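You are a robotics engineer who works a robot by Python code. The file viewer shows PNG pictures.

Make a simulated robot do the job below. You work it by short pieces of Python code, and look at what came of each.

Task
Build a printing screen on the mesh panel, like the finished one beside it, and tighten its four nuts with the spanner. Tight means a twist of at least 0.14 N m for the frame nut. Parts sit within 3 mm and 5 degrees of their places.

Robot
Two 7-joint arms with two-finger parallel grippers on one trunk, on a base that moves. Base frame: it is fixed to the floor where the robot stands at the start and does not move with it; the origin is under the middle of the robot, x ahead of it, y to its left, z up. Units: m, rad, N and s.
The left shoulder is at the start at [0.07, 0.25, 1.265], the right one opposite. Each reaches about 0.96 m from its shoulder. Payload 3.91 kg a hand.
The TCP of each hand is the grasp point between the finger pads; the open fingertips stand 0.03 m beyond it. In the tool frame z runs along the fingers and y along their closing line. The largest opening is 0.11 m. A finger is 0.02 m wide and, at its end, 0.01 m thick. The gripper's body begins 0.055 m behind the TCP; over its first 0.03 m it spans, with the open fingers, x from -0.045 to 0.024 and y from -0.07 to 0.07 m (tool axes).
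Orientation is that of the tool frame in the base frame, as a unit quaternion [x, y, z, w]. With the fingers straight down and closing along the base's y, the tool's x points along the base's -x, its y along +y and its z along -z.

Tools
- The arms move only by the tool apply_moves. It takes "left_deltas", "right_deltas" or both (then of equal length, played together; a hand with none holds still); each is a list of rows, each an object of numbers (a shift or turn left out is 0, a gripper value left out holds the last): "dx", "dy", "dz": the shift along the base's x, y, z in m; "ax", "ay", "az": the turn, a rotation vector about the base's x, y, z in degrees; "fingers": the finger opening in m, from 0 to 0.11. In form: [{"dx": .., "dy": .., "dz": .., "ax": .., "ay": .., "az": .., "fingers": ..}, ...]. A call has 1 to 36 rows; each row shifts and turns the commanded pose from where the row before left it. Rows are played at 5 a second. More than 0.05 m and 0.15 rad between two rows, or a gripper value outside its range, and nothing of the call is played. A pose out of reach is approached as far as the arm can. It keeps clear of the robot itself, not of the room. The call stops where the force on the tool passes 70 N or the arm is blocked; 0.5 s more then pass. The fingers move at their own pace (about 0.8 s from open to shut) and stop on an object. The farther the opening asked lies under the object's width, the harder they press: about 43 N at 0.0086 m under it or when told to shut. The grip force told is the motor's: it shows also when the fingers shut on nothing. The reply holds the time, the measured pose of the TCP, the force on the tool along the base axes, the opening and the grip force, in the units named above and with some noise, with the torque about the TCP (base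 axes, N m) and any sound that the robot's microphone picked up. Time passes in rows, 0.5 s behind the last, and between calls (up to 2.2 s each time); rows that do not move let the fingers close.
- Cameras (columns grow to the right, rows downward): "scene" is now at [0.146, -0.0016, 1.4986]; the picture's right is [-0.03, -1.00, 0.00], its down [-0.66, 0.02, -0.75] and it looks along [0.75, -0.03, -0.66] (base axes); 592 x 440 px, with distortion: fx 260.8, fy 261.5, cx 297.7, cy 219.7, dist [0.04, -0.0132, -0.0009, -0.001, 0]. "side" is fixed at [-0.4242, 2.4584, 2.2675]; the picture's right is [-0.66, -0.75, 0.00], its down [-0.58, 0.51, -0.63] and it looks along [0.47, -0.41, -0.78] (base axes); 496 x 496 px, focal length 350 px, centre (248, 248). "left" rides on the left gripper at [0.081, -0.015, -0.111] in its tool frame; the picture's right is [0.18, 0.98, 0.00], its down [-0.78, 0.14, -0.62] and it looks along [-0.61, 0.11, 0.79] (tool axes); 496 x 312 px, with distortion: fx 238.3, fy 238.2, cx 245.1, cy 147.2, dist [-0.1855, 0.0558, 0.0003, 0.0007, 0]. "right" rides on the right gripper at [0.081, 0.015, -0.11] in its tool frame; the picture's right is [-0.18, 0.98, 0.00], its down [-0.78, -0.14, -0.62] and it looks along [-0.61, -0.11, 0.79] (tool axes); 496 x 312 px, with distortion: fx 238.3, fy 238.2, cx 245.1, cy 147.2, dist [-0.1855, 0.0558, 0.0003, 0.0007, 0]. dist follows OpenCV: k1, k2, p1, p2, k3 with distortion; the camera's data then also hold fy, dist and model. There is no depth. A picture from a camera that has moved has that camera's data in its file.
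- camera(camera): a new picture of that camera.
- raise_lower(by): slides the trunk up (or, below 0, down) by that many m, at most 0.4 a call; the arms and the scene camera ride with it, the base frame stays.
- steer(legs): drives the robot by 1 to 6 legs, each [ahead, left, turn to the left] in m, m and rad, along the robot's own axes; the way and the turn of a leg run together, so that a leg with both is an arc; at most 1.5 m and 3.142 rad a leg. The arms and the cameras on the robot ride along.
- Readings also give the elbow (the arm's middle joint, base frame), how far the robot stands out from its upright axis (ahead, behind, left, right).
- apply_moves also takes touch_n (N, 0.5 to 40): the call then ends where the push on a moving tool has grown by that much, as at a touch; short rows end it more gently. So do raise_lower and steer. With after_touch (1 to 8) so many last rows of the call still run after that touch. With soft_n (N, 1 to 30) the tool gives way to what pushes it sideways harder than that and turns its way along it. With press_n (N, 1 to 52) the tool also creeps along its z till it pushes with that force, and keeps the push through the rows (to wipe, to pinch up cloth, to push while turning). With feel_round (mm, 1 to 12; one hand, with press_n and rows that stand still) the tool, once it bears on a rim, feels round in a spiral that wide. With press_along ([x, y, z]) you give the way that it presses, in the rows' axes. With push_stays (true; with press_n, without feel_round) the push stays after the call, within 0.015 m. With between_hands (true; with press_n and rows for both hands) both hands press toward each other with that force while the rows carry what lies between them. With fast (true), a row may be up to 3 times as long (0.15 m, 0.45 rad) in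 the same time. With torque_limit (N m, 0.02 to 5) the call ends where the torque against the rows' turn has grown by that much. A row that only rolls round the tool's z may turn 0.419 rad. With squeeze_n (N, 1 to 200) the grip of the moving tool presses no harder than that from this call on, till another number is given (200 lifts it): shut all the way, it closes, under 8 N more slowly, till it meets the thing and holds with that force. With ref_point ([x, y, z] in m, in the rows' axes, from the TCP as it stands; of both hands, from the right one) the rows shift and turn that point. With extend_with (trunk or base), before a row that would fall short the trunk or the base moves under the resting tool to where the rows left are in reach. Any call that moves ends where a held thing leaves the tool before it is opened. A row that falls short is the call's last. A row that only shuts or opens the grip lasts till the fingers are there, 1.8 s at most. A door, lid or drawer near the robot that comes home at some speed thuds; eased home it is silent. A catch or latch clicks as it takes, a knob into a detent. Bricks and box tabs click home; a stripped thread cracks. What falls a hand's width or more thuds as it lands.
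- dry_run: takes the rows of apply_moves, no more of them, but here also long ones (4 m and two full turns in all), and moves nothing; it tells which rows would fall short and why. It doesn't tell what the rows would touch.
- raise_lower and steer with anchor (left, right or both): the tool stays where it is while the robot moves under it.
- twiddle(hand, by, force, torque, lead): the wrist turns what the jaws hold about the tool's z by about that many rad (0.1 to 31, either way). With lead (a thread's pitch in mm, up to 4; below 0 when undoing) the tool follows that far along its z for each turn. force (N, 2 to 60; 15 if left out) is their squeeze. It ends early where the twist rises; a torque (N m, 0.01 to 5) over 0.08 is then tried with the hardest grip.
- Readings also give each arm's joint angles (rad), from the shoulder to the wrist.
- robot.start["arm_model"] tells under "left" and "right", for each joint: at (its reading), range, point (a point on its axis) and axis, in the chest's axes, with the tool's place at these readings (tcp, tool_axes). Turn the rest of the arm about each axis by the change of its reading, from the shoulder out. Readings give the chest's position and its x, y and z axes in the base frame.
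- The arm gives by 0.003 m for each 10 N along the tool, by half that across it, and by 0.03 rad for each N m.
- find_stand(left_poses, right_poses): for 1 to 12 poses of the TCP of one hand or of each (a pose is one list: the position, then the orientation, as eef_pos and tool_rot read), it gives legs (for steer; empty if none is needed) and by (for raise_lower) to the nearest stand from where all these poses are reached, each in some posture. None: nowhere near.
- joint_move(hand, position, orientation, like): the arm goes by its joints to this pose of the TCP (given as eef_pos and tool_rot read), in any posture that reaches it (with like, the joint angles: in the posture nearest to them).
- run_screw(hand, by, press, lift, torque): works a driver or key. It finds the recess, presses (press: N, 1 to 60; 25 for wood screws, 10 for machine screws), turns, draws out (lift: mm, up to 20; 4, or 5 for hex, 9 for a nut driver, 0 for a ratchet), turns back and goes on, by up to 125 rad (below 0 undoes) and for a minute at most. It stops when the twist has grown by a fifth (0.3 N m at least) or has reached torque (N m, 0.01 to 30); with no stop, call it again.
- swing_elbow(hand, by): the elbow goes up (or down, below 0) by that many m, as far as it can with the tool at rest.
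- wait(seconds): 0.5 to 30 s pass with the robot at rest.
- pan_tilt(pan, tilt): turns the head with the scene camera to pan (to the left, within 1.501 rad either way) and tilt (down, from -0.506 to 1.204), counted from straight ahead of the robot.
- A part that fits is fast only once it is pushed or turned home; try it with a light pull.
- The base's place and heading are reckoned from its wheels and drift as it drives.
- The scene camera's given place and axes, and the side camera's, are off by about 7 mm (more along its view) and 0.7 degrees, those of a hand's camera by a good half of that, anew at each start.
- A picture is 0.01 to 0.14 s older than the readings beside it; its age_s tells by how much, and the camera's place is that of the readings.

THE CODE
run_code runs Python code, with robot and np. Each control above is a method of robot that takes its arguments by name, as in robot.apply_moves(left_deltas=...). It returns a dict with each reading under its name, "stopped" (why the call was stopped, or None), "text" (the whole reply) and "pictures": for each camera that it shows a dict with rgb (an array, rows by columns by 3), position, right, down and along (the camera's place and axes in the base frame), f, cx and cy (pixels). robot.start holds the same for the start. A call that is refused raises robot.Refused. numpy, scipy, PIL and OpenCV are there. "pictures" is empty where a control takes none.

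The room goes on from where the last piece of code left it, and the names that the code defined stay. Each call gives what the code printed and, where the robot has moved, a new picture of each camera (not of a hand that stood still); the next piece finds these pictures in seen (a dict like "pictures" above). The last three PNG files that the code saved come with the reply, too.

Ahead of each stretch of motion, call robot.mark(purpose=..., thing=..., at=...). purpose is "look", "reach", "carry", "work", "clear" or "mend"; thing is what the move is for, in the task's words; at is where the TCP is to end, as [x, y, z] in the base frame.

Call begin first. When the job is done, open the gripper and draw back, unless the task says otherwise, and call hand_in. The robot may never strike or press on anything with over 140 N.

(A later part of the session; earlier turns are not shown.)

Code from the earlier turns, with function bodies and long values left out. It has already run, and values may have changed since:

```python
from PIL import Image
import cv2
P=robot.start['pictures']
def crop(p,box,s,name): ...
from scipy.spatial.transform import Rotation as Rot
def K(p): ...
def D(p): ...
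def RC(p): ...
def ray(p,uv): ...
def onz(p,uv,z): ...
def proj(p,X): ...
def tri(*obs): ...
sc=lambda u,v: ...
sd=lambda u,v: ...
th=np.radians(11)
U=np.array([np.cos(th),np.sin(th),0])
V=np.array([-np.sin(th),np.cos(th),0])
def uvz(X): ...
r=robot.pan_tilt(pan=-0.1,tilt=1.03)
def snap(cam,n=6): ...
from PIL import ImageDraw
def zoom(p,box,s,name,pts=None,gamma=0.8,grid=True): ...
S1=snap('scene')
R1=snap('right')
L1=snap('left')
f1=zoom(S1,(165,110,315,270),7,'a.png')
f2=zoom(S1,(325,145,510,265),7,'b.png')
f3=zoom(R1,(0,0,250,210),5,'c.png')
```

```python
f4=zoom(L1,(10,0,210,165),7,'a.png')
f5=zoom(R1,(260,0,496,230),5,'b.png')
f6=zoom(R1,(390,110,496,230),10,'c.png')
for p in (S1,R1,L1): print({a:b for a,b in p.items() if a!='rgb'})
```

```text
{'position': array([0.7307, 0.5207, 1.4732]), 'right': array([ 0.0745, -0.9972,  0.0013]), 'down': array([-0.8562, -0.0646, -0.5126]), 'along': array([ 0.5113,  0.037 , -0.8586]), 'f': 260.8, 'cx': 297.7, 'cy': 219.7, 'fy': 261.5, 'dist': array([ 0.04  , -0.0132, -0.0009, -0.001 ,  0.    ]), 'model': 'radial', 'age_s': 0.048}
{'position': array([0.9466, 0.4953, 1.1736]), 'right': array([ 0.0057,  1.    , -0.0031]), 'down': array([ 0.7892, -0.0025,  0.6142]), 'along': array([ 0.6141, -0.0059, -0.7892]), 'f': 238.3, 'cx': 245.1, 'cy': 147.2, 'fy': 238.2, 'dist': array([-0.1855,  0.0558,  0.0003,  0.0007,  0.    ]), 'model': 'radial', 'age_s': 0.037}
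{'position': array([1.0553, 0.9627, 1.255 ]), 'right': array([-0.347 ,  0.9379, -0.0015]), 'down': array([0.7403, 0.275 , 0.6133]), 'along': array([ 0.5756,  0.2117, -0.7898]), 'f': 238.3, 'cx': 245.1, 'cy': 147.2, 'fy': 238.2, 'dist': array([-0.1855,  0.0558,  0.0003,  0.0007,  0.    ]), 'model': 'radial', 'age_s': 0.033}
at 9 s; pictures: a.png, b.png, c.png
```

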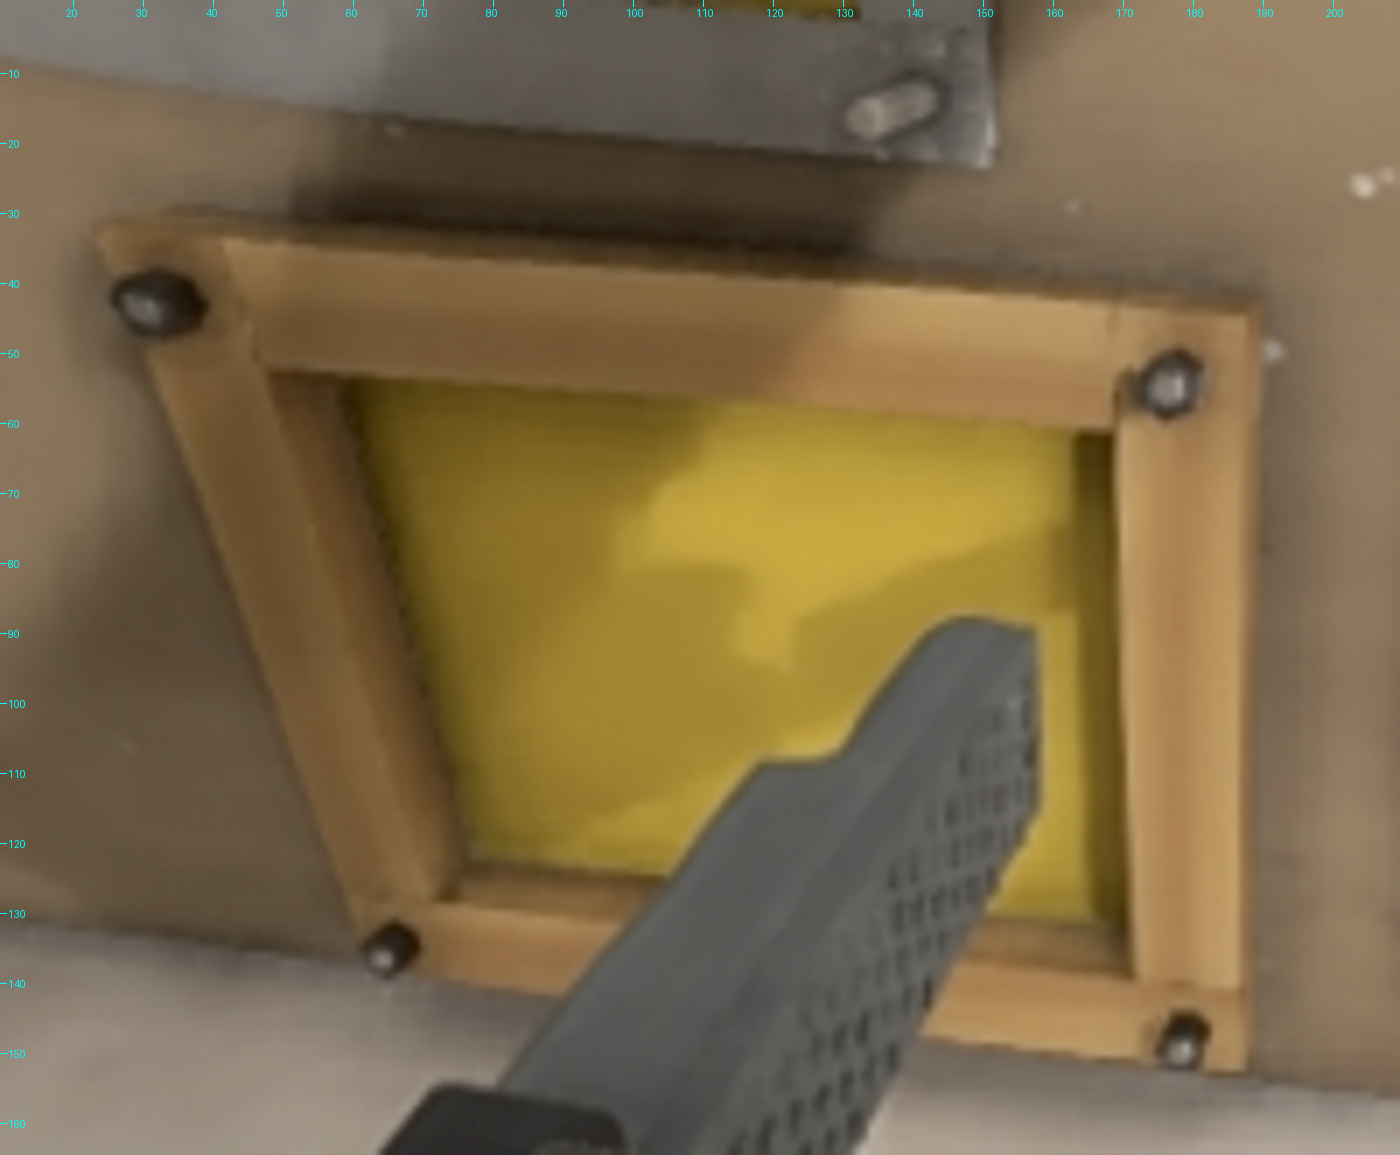

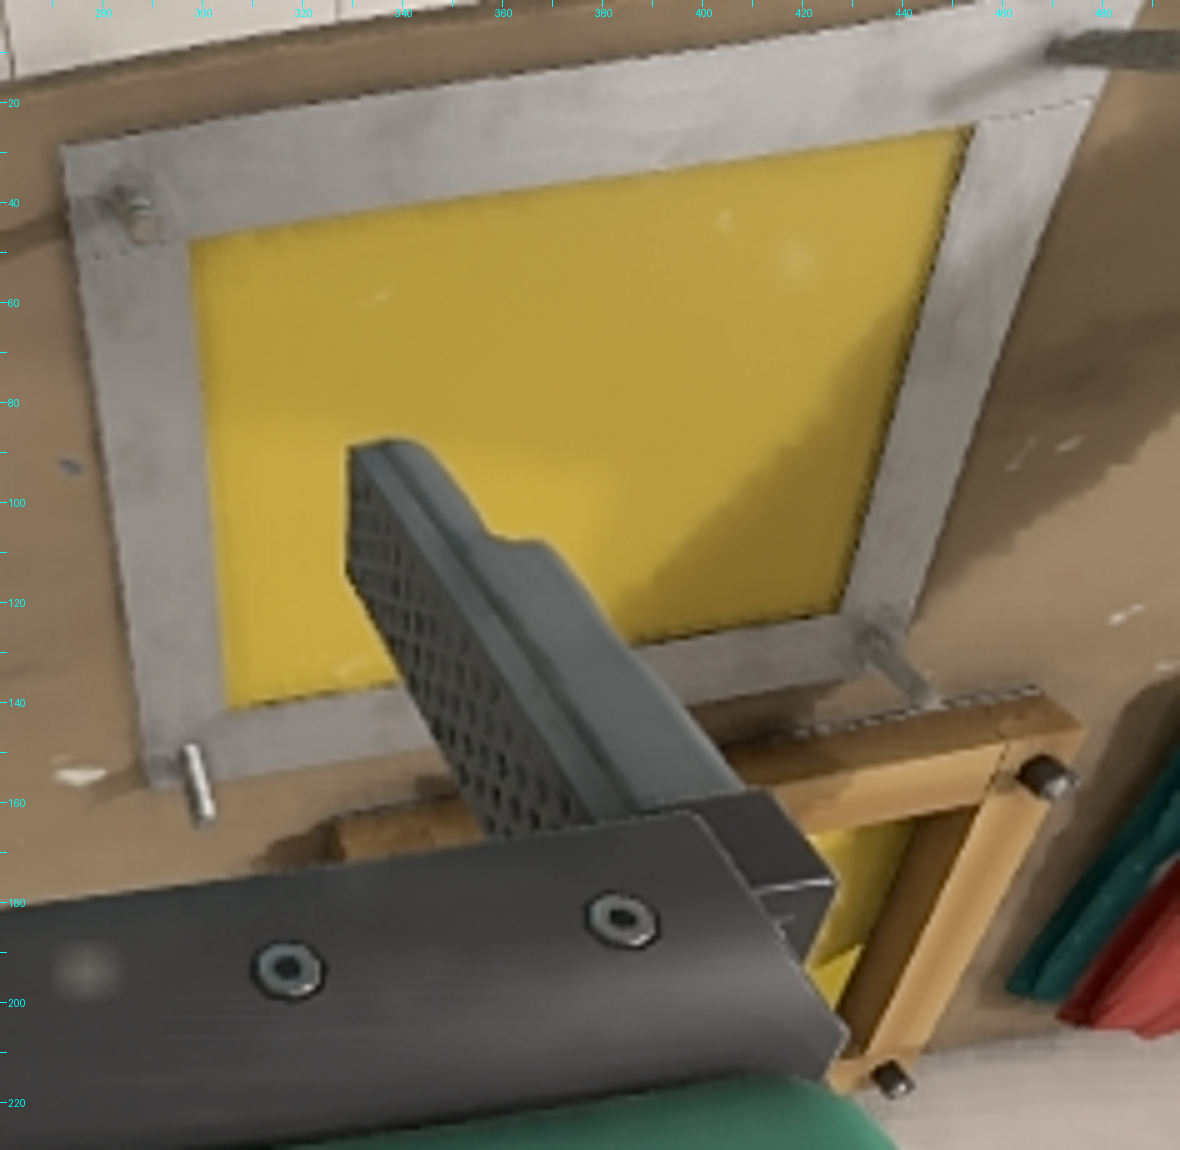

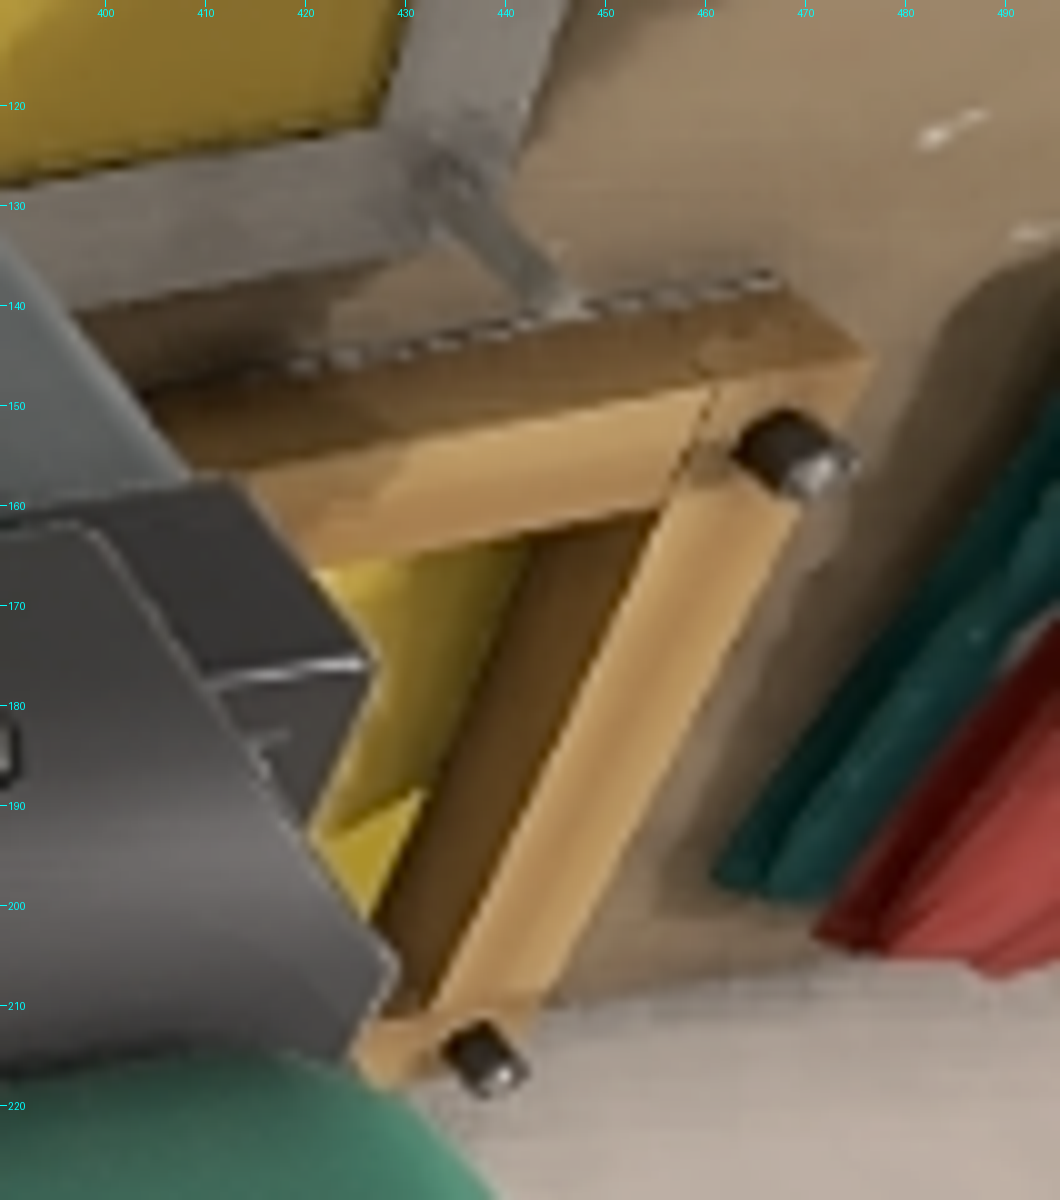

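```python
obs={
'in_nr':[(S1,f1(880,906)),(R1,f5(188,241))],
'in_nl':[(S1,f1(292,970)),(R1,f5(973,124))],
'in_fl':[(S1,f1(309,618)),(R1,f5(841,612)),(L1,f4(862,20))],
'out_nr':[(S1,f1(966,968)),(R1,f5(60,146))],
'out_fl':[(S1,f1(241,562)),(L1,f4(995,168))],
'stud_fl_top':[(S1,f1(246,540)),(R1,f5(926,698)),(L1,f4(866,120))],
'stud_nr_top':[(S1,f1(918,905)),(R1,f5(146,230))],
'A_l':[(S1,f2(219,701)),(R1,f3(816,214))],
'A_r':[(S1,f2(897,626)),(R1,f3(80,452))],
'B_l':[(S1,f2(176,536)),(R1,f3(910,463))],
'B_r':[(S1,f2(793,413)),(R1,f3(277,694))],
'C_n':[(S1,f2(1000,508)),(R1,f3(73,607))],
'tray_nl':[(S1,f2(158,817)),(R1,f3(902,50))],
'A_top_nl':[(S1,f2(277,722)),(R1,f3(728,180))],
'A_top_fl':[(S1,f2(258,645)),(R1,f3(770,298))],
'ring':[(S1,f2(252,340)),(R1,f3(872,735))],
'jaw1':[(S1,f2(634,292)),(R1,f3(480,812))],
'nut1':[(S1,f2(147,388)),(R1,f3(975,668))],
'm_nl':[(S1,f1(90,455)),(R1,f6(820,468)),(L1,f4(1168,388))],
'm_fl':[(S1,f1(125,134)),(R1,f6(500,1073)),(L1,f4(1183,1050))],
'm_nr':[(S1,f1(697,394)),(L1,f4(145,306))],
'm_fr':[(S1,f1(667,92)),(L1,f4(383,957))],
}
T={}
for k,o in obs.items():
    X,e=tri(*o);T[k]=X;print(k,X,uvz(X),e)
for a,b in [('in_nr','in_nl'),('in_nl','in_fl'),('A_l','A_r'),('B_l','B_r'),('m_nl','m_nr'),('m_nl','m_fl'),('A_top_nl','A_top_fl')]:
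    d=T[a]-T[b];print(a,b,np.linalg.norm(d),np.degrees(np.arctan2(d[1],d[0])))
r=robot.camera(camera='right'); print(r.keys()); print(r['text'])
```

```text
in_nr [1.0224 0.5586 0.884 ] [1.1102 0.3532 0.884 ] [0.0026, 0.0026]
in_nl [0.9866 0.7677 0.8686] [1.1149 0.5653 0.8686] [0.0041, 0.0041]
in_fl [1.1412 0.8062 0.8603] [1.2741 0.5737 0.8603] [0.0066, 0.0038, 0.0031]
out_nr [0.9992 0.5261 0.8884] [1.0812 0.3258 0.8884] [0.0022, 0.0022]
out_fl [1.1659 0.8411 0.8641] [1.305  0.6032 0.8641] [0.0058, 0.0058]
stud_fl_top [1.1533 0.8235 0.8938] [1.2893 0.5883 0.8938] [0.0065, 0.004, 0.0028]
stud_nr_top [1.0149 0.5445 0.9026] [1.1002 0.3408 0.9026] [0.0021, 0.0021]
A_l [1.0061 0.4036 0.912 ] [1.0646 0.2042 0.912 ] [0.0011, 0.0011]
A_r [1.0607 0.1607 0.894 ] [ 1.0719 -0.0447  0.894 ] [0.0024, 0.0024]
B_l [1.0617 0.4191 0.9241] [1.1222 0.2089 0.9241] [0.002, 0.002]
B_r [1.1506 0.1775 0.8918] [ 1.1633 -0.0453  0.8918] [0.0036, 0.0036]
C_n [1.1223 0.102  0.8787] [ 1.1211 -0.114   0.8787] [0.0032, 0.0032]
tray_nl [0.9763 0.4193 0.8803] [1.0384 0.2253 0.8803] [0.0007, 0.0007]
A_top_nl [0.9971 0.3863 0.9165] [1.0524 0.1889 0.9165] [0.0019, 0.0019]
A_top_fl [1.0222 0.3926 0.9219] [1.0783 0.1903 0.9219] [0.0022, 0.0022]
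ring [1.191  0.373  0.8639] [1.2403 0.1389 0.8639] [0.0042, 0.0042]
jaw1 [1.2174 0.2196 0.8754] [ 1.2369 -0.0168  0.8754] [0.0045, 0.0045]
nut1 [1.1187 0.4284 0.9282] [1.1799 0.2071 0.9282] [0.0033, 0.0033]
m_nl [1.1897 0.8976 0.8954] [1.3391 0.6541 0.8954] [0.0066, 0.0039, 0.0029]
m_fl [1.3731 0.9379 0.8952] [1.5268 0.6586 0.8952] [0.0082, 0.0045, 0.0037]
m_nr [1.2431 0.6578 0.8968] [1.3458 0.4086 0.8968] [0.0047, 0.0047]
m_fr [1.4267 0.6967 0.8956] [1.5334 0.4116 0.8956] [0.0048, 0.0048]
in_nr in_nl 0.21269072833580774 -80.27891378470314
in_nl in_fl 0.1595923761792915 -165.99102354496716
A_l A_r 0.2496524922975181 102.67032416567058
B_l B_r 0.2595355467956131 110.1936046649871
m_nl m_nr 0.24565814324462273 102.55379758513006
m_nl m_fl 0.1877417766170185 -167.6210606233454
A_top_nl A_top_fl 0.026473351465037487 -165.92783735091993
dict_keys(['stopped', 'text', 'taken', 'pictures'])
taken
at 9 s; pictures: none, as the robot has not moved
```

```python
import time
t0=time.time()
ps=[robot.camera(camera='right')['pictures']['right'] for _ in range(8)]
print(time.time()-t0)
print(np.array([np.r_[p['position'],p['along'],p['right']] for p in ps]))
print(np.std([p['rgb'].astype(float) for p in ps],0).mean())
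def topview(p,z,c,size,res,name=None,ang=th,gamma=0.8):
    # orthophoto on plane z, up = +u, left = +v
    Uu=np.array([np.cos(ang),np.sin(ang),0]);Vv=np.array([-np.sin(ang),np.cos(ang),0])
    W=int(size[1]/res);H=int(size[0]/res)
    jj,ii=np.meshgrid(np.arange(W),np.arange(H))
    c=np.array([c[0],c[1],z])
    X=c+((H/2-.5-ii)*res)[...,None]*Uu+((W/2-.5-jj)*res)[...,None]*Vv
    uv=proj(p,X.reshape(-1,3)).reshape(H,W,2).astype(np.float32)
    im=cv2.remap(p['rgb'],uv[...,0],uv[...,1],cv2.INTER_CUBIC)
    if name: Image.fromarray((255*(im/255.)**gamma).astype(np.uint8)).save(name)
    return im,(lambda x,y:c+(H/2-y)*res*Uu+(W/2-x)*res*Vv)
topview(R1,0.885,(1.12,0.26),(0.36,0.46),0.0004,'a.png')
topview(S1,0.885,(1.12,0.26),(0.36,0.46),0.0004,'b.png')
f7=zoom(P['side'],(290,75,356,125),16,'c.png')
```

```text
1.7801330089569092
[[ 0.9466  0.4953  1.1736  0.6141 -0.0059 -0.7892  0.0057  1.     -0.0031]
 [ 0.9466  0.4953  1.1736  0.6141 -0.0059 -0.7892  0.0057  1.     -0.0031]
 [ 0.9466  0.4953  1.1736  0.6141 -0.0059 -0.7892  0.0057  1.     -0.0031]
 [ 0.9466  0.4953  1.1736  0.6141 -0.0059 -0.7892  0.0057  1.     -0.0031]
 [ 0.9466  0.4953  1.1736  0.6141 -0.0059 -0.7892  0.0057  1.     -0.0031]
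 [ 0.9466  0.4953  1.1736  0.6141 -0.0059 -0.7892  0.0057  1.     -0.0031]
 [ 0.9466  0.4953  1.1736  0.6141 -0.0059 -0.7892  0.0057  1.     -0.0031]
 [ 0.9466  0.4953  1.1736  0.6141 -0.0059 -0.7892  0.0057  1.     -0.0031]]
3.2801697516090607
at 9 s; pictures: a.png, b.png, c.png
```

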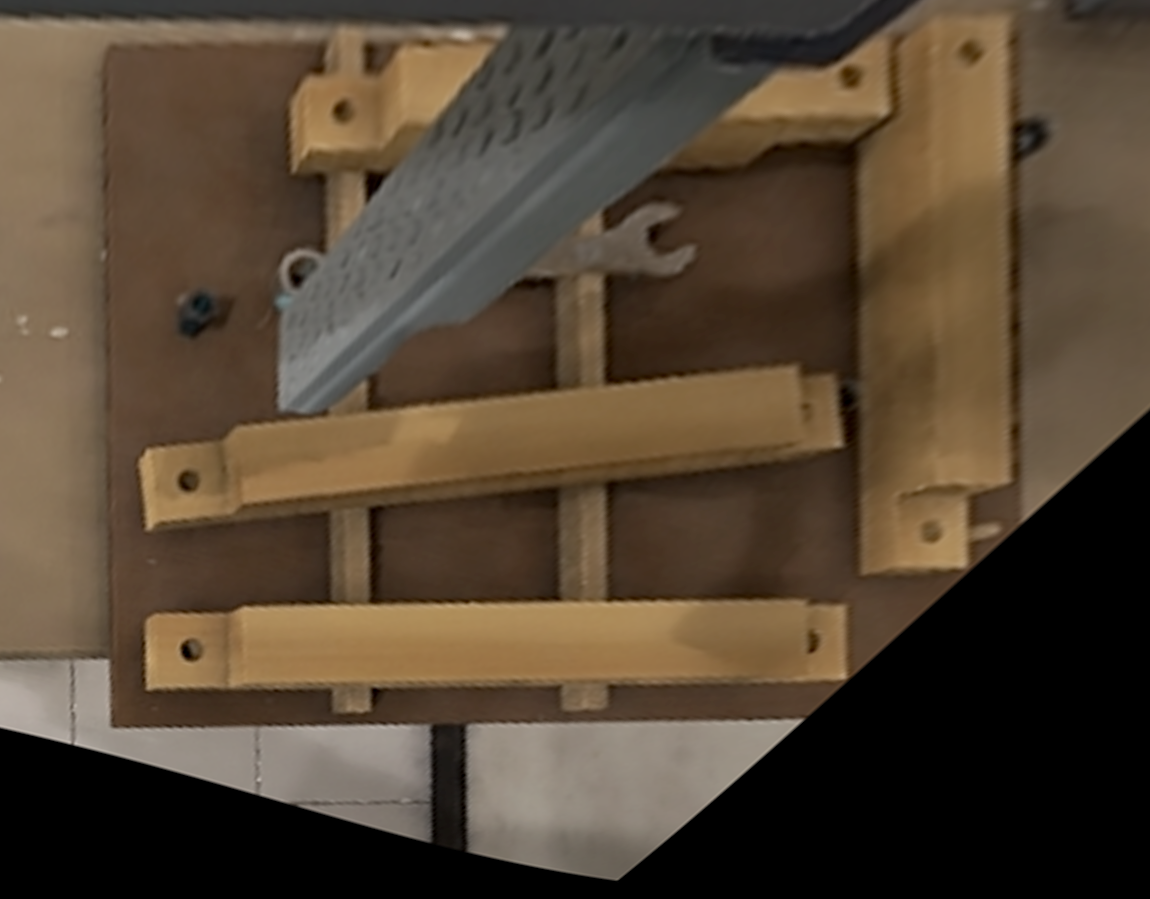

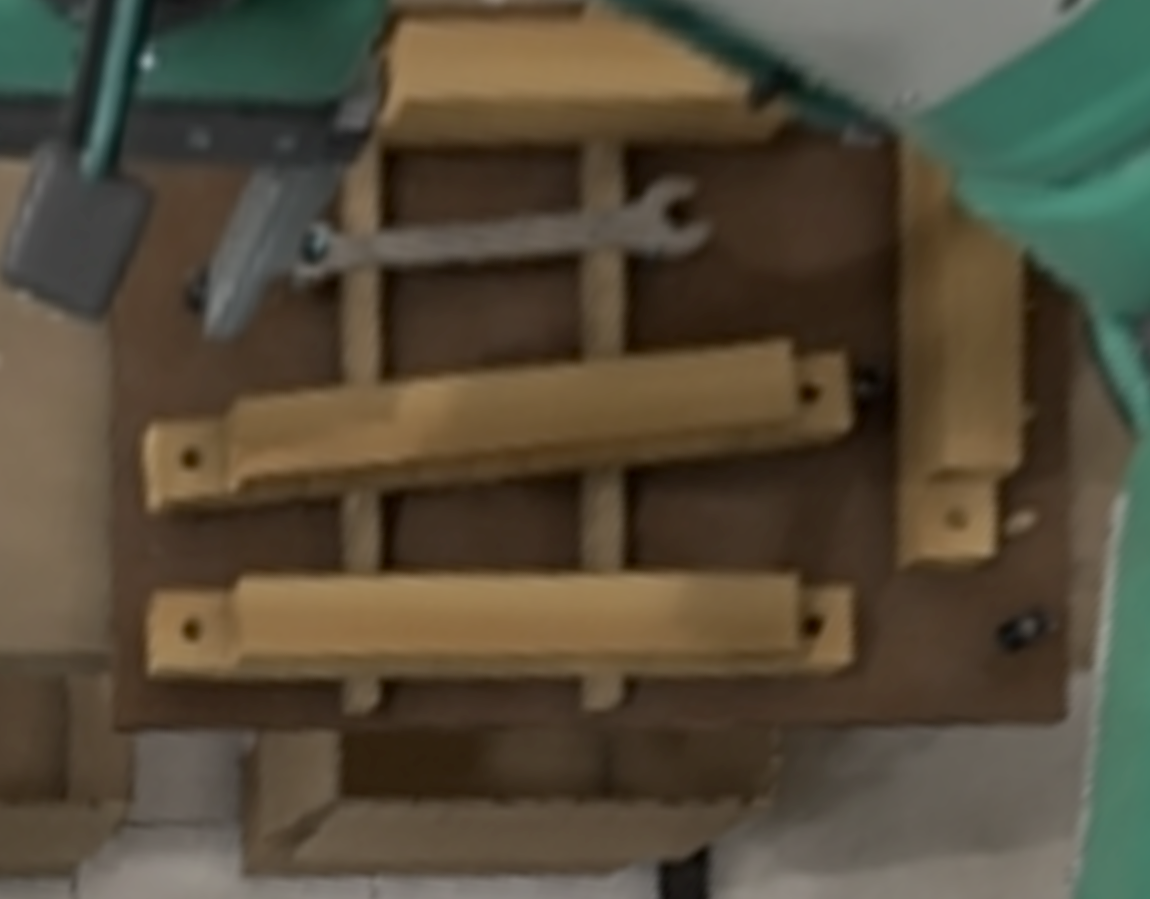

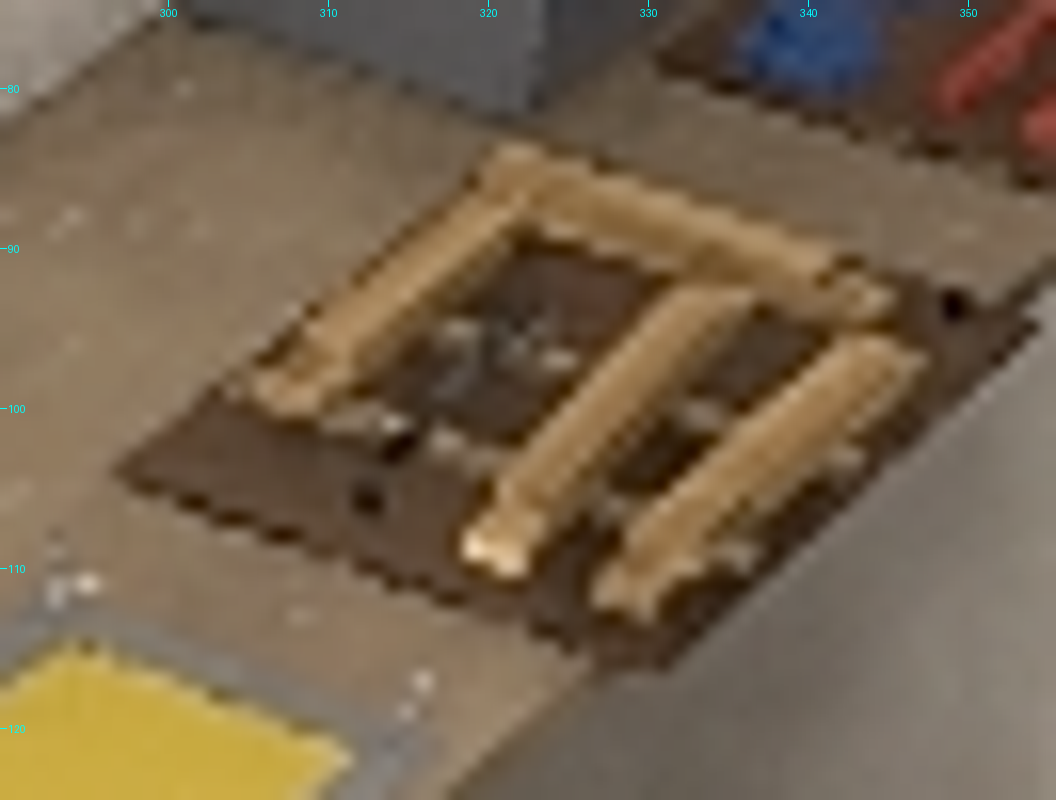

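```python
LOG=[];ST={}
def upd(r):
    if 'left_eef_pos' in r:
        ST.update({k:v for k,v in r.items() if k not in('pictures','text')}); LOG.append({k:v for k,v in r.items() if k!='pictures'})
    return r
ST.update({'left_eef_pos':[1.1337,0.9925,1.145],'left_tool_rot':[-0.087,0.996,-0.002,-0.0005],'right_eef_pos':[1.0283,0.4946,1.0622],'right_tool_rot':[-0.088,0.996,-0.001,-0.0015],'left_width':.11,'right_width':.11})
def pose(h): return np.array(ST[h+'_eef_pos'],float),Rot.from_quat(ST[h+'_tool_rot'])
RD=Rot.from_quat([0,1,0,0])
def down(yaw): return Rot.from_euler('z',yaw,degrees=True)*RD
def yawof(R):
    y=R.as_matrix()[:,1]; return np.degrees(np.arctan2(y[1],y[0]))-90
def mkrow(dp,dr,f=None):
    d=dict(dx=float(dp[0]),dy=float(dp[1]),dz=float(dp[2]),ax=float(dr[0]),ay=float(dr[1]),az=float(dr[2]))
    if f is not None: d['fingers']=float(f)
    return d
def path(p0,R0,wps,step=0.035,rstep=0.12,f=None,n=None):
    # wps: list of (pos,Rot or None[,fingers]); straight pieces
    rows=[]
    for w in wps:
        p1=np.array(w[0],float);R1_=w[1] if w[1] is not None else R0
        rv=(R1_*R0.inv()).as_rotvec();dp=p1-p0
        k=n or max(1,int(np.ceil(max(np.linalg.norm(dp)/step,np.linalg.norm(rv)/rstep))))
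        ff=w[2] if len(w)>2 else f
        rows+=[mkrow(dp/k,np.degrees(rv/k),ff) for i in range(k)]
        p0,R0=p1,R1_
    return rows
def brief(r,h):
    p,R=pose(h);z=R.as_matrix()[:,2]
    print(h,'t',r['time'],'pos',p,'yaw %.2f'%yawof(R),'z',z,'F',r[h+'_contact_force'],'T',r[h+'_torque'],'w',r[h+'_width'],'g',r[h+'_grip_force'],'j',r[h+'_joint angles'],'elb',r[h+'_elbow'],'STOP',r['stopped'])
    ex=[l for l in r['text'].split('\n') if not l.startswith(('time','left_','right_','trunk','robot x','stands','chest','head'))]
    if ex: print(ex)
def mv(h,rows,**k):
    r=upd(robot.apply_moves(**{h+'_deltas':rows},**k)); brief(r,h); return r
def go(h,wps,step=0.035,rstep=0.12,f=None,n=None,**k):
    return mv(h,path(*pose(h),wps,step,rstep,f,n),**k)
def dry(h,wps,**k):
    r=robot.dry_run(**{h+'_deltas':path(*pose(h),wps,**k)}); print(r['text'])
def B(u,v,z): return u*U+v*V+np.array([0,0,z])
VIEWS={'R1':('right',R1),'L1':('left',L1),'S1':('scene',S1)}
def view(name,cam,n=5):
    p=snap(cam,n);VIEWS[name]=(cam,p);p['st']=dict(ST);return p
cA=(onz(R1,f3(816,214),0.885)+onz(R1,f3(80,452),0.885))/2; print(cA)
dry('right',[((cA[0],cA[1],0.99),down(-79)),((cA[0],cA[1],0.9),None),((cA[0],cA[1],0.96),None),(B(1.10,0.46,0.95),None),(B(1.10,0.46,0.89),None)])
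robot.mark(purpose="reach",thing="near long frame bar",at=[cA[0],cA[1],0.905])
r=go('right',[((1.027,0.385,1.04),down(-35))],f=0.08)
R2=view('R2','right');S2=view('S2','scene')
r=go('right',[((cA[0],cA[1],1.0),down(-78.5))],f=0.06)
R3=view('R3','right');S3=view('S3','scene')
zoom(R2,(0,0,496,230),3,'a.png');zoom(R3,(0,0,496,230),3,'b.png');zoom(S3,(165,110,510,265),4,'c.png')
```

```text
[1.0368 0.2737 0.885 ]
every row is in reach
right t 11.0 pos [1.0269 0.3824 1.0415] yaw -35.02 z [-0.0013  0.0025 -1.    ] F [-0.2, 0.6, 0.0] T [-0.01, -0.01, 0.0] w 0.0801 g 0.0 j [1.223, 0.908, -1.3, 2.37, -1.726, 1.714, -0.932] elb [1.0108, 0.0151, 1.183] STOP None
["right joints allow a turn about the tool's z of: [4.014, -2.094]"]
right t 13.0 pos [1.0347 0.2753 1.0005] yaw -78.23 z [-0.0041 -0.0018 -1.    ] F [-0.1, -0.3, 0.1] T [0.04, -0.01, -0.01] w 0.0599 g 0.1 j [1.066, 1.248, -1.269, 2.381, -1.806, 1.562, -0.489] elb [0.9117, -0.0741, 1.1995] STOP None
["right joints allow a turn about the tool's z of: [3.491, -2.443]"]
at 13 s; pictures: scene, right, side, a.png, b.png, c.png
```

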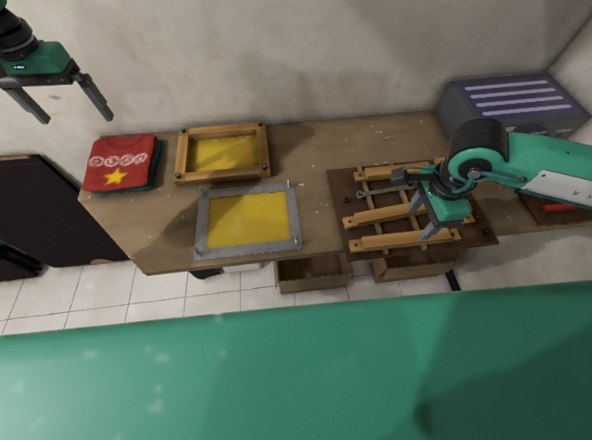

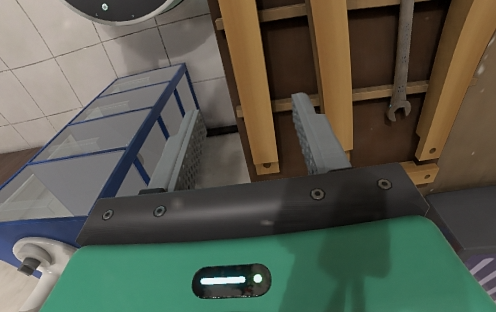

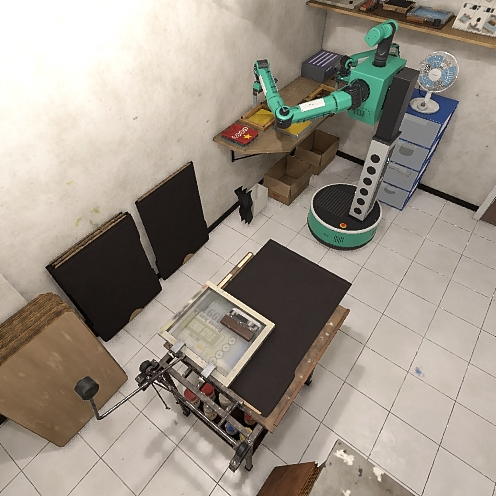

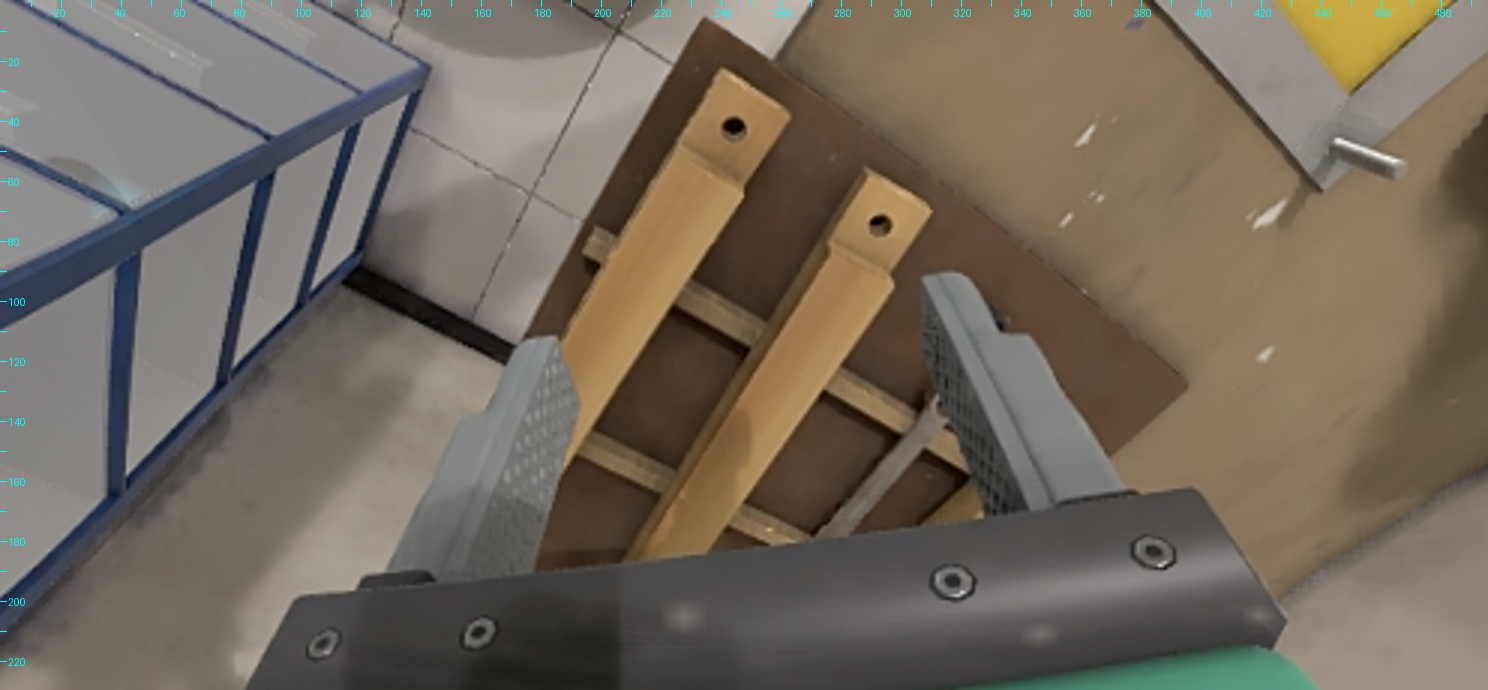

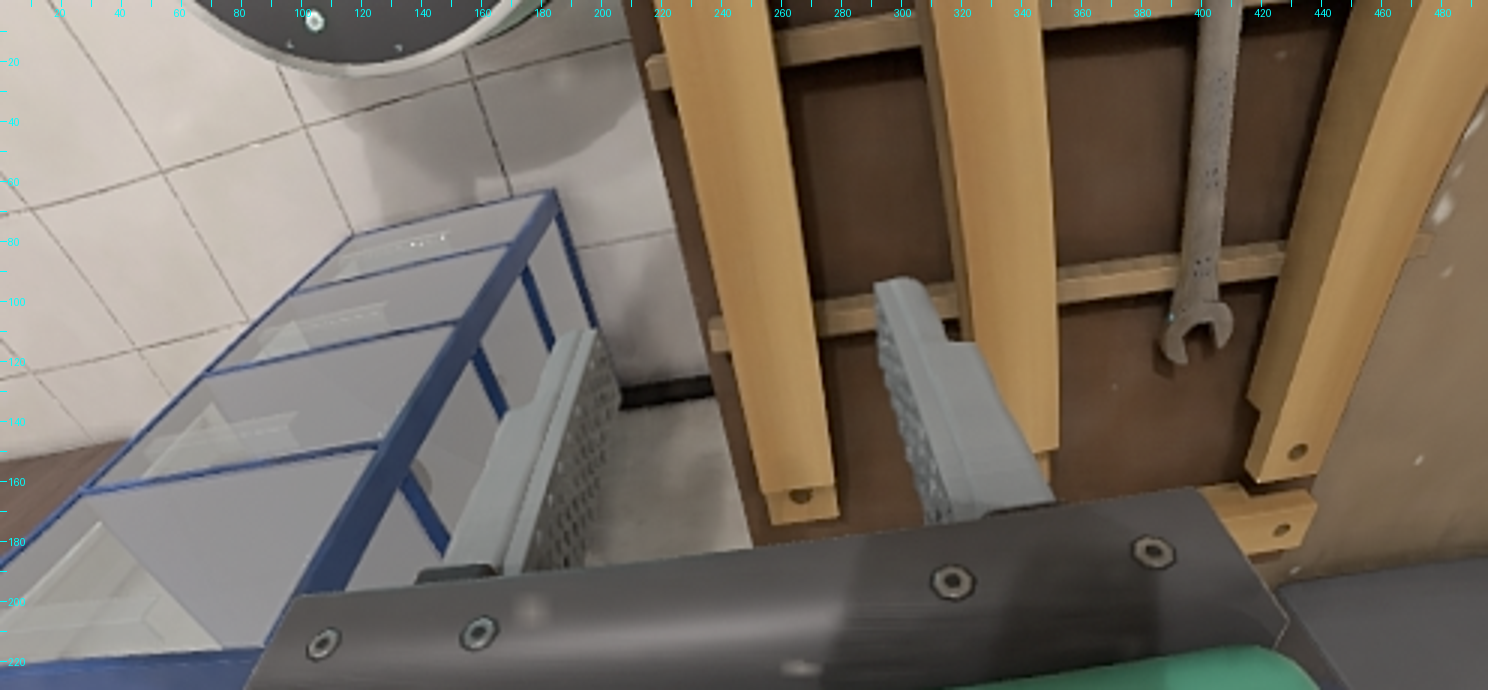

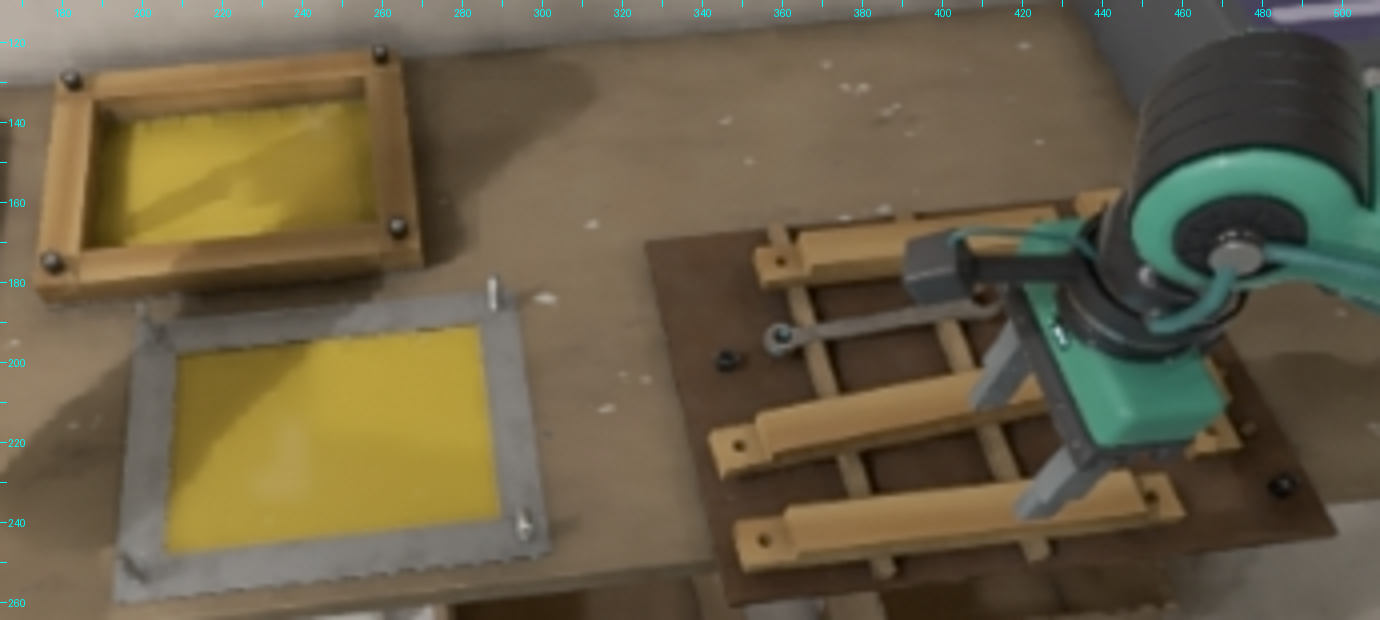

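```python
rs=[upd(robot.wait(seconds=0.5)) for _ in range(5)]
for r in rs: print(r['right_eef_pos'],r['right_tool_rot'],r['right_joint angles'],r['chest position'],r['right_contact_force'],r['right_torque'],r['left_eef_pos'])
p=robot.camera(camera='right')['pictures']['right'];print(p['position'],p['along'],p['right']);print(R3['position'],R3['along'],R3['right'])
print(np.abs(p['rgb'].astype(float)-R3['rgb']).mean())
for nm,q in (('R2',R2),('R3',R3)):
    s=q['st'];Rt=Rot.from_quat(s['right_tool_rot'])
    print(Rt.inv().apply(q['position']-s['right_eef_pos']),Rt.inv().apply(RC(q).T))
print(LOG[0]['right_eef_pos'],LOG[0]['chest position'],LOG[1]['chest position'],LOG[1]['chest axes'],LOG[1]['robot x, y, heading'])
```

```text
[1.0344, 0.2752, 1.0006] [0.631, 0.776, -0.002, -0.001] [1.066, 1.248, -1.269, 2.382, -1.806, 1.562, -0.489] [0.6095, 0.5057, 1.2667] [-0.7, 0.6, 0.6] [0.03, 0.03, -0.02] [1.1328, 0.9905, 1.1462]
[1.0344, 0.2752, 1.0006] [0.631, 0.776, -0.002, -0.001] [1.066, 1.248, -1.269, 2.382, -1.806, 1.562, -0.489] [0.6087, 0.5047, 1.2653] [1.4, -0.1, -0.4] [-0.02, -0.04, 0.02] [1.1327, 0.9905, 1.1462]
[1.0344, 0.2752, 1.0006] [0.631, 0.776, -0.002, -0.001] [1.066, 1.248, -1.269, 2.382, -1.806, 1.562, -0.489] [0.6087, 0.5048, 1.2653] [0.9, -0.4, -0.1] [-0.03, -0.01, 0.0] [1.1327, 0.9906, 1.1462]
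[1.0344, 0.2752, 1.0006] [0.631, 0.776, -0.002, -0.001] [1.066, 1.248, -1.269, 2.382, -1.806, 1.562, -0.489] [0.6087, 0.5048, 1.2653] [-0.1, -0.1, -0.5] [0.02, 0.03, 0.03] [1.1327, 0.9905, 1.1462]
[1.0344, 0.2752, 1.0006] [0.631, 0.776, -0.002, -0.001] [1.066, 1.248, -1.269, 2.382, -1.806, 1.562, -0.489] [0.6087, 0.5048, 1.2653] [0.2, -0.3, 0.1] [-0.01, -0.03, 0.0] [1.1327, 0.9905, 1.1462]
[1.0336 0.3579 1.1116] [ 0.0123 -0.6176 -0.7864] [ 0.9997  0.024  -0.0033]
[1.034  0.3581 1.1115] [ 0.0111 -0.6174 -0.7866] [ 0.9997  0.0228 -0.0039]
2.4538121208988146
[ 0.0809  0.0152 -0.1095] [[-0.178   0.984   0.0021]
 [-0.776  -0.1391 -0.6152]
 [-0.605  -0.1111  0.7884]]
[ 0.0811  0.0157 -0.1111] [[-0.1816  0.9834 -0.0003]
 [-0.7746 -0.1432 -0.6161]
 [-0.6059 -0.1117  0.7877]]
[1.0269, 0.3824, 1.0415] [0.6097, 0.5062, 1.2667] [0.6097, 0.5059, 1.2667] [[0.9848, 0.1738, -0.0035], [-0.1738, 0.9848, -0.0002], [0.0034, 0.0008, 1.0]] [0.6065, 0.5044, 0.177]
at 16 s; pictures: scene, side
```

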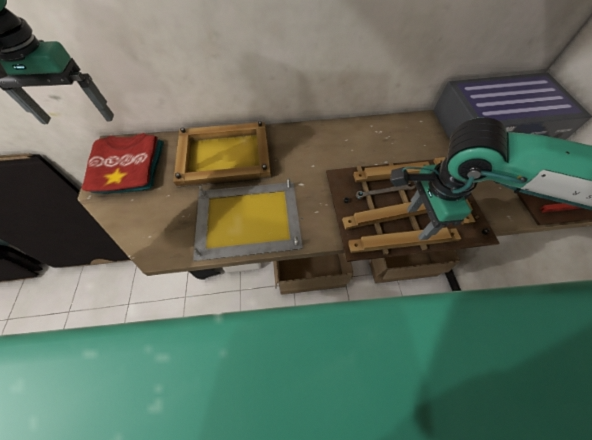

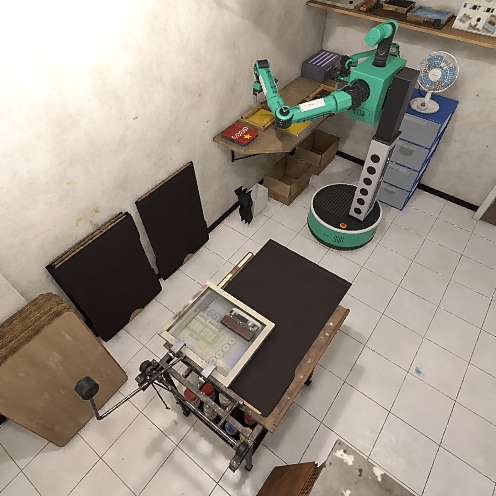

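```python
AM=robot.start['arm_model']
def fkc(h,q,full=False):
    m=AM[h];R=np.eye(3);t=np.zeros(3);pts=[]
    for a,q0,pt,qq in zip(m['axis'],m['at'],m['point'],q):
        a=np.array(a)/np.linalg.norm(a);pt=np.array(pt)
        pts.append(R@pt+t)
        Ri=Rot.from_rotvec(a*(qq-q0)).as_matrix()
        t=R@(pt-Ri@pt)+t;R=R@Ri
    Rt=Rot.from_matrix(np.array(m['tool_axes']).T).as_matrix()
    return (R@np.array(m['tcp'])+t,R@Rt,pts) if full else (R@np.array(m['tcp'])+t,R@Rt)
CP=np.array([0.6090,0.5058,1.2655]);CA=Rot.from_matrix(np.array([[0.9848,0.1737,-0.0038],[-0.1737,0.9848,-0.0007],[0.0036,0.0013,1.0]]).T).as_matrix()
def fk(h,q):
    p,R=fkc(h,q);return CP+CA@p,Rot.from_matrix(CA@R)
R1['st']={'right_eef_pos':[1.0284,0.4947,1.062],'right_tool_rot':[-0.088,0.996,-0.001,-0.001],'right_joint angles':[1.08,0.487,-1.089,2.218,-1.799,2.005,-1.567],'chest position':[0.6086,0.507,1.2647]}
for s in [R1['st']]+LOG[:4]:
    p,R=fk('right',s['right_joint angles']);print((np.array(s['right_eef_pos'])-p)*1e3,np.degrees((Rot.from_quat(s['right_tool_rot'])*R.inv()).as_rotvec()),s['chest position'])
for q in (R1,R2,R3):
    p,R=fk('right',q['st']['right_joint angles']);print(R.inv().apply(q['position']-p),np.degrees((R.inv()*Rot.from_matrix(RC(q))).as_rotvec()))
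g2=zoom(R2,(180,0,330,130),8,'a.png');g2b=zoom(R2,(330,0,496,140),8,'b.png');g3=zoom(R3,(340,60,490,195),8,'c.png')
```

```text
[ 3.8885  1.9646 -3.1745] [-0.1881  0.1786  0.1115] [0.6086, 0.507, 1.2647]
[ 3.0312  1.0253 -0.8568] [-0.0141  0.1531  0.1283] [0.6097, 0.5062, 1.2667]
[ 2.6685  1.4515 -1.361 ] [0.0022 0.1079 0.1347] [0.6097, 0.5059, 1.2667]
[ 2.697   1.1871 -1.3475] [-0.0109  0.1111  0.0791] [0.6095, 0.5057, 1.2667]
[ 2.697   1.1871 -1.3475] [-0.0109  0.1111  0.0791] [0.6087, 0.5047, 1.2653]
[ 0.0761  0.0161 -0.1085] [-27.2988 -33.1268  96.1564]
[ 0.0788  0.0178 -0.1088] [-27.3787 -33.106   95.972 ]
[ 0.082   0.0186 -0.1098] [-27.5772 -33.2134  96.1741]
at 16 s; pictures: a.png, b.png, c.png
```

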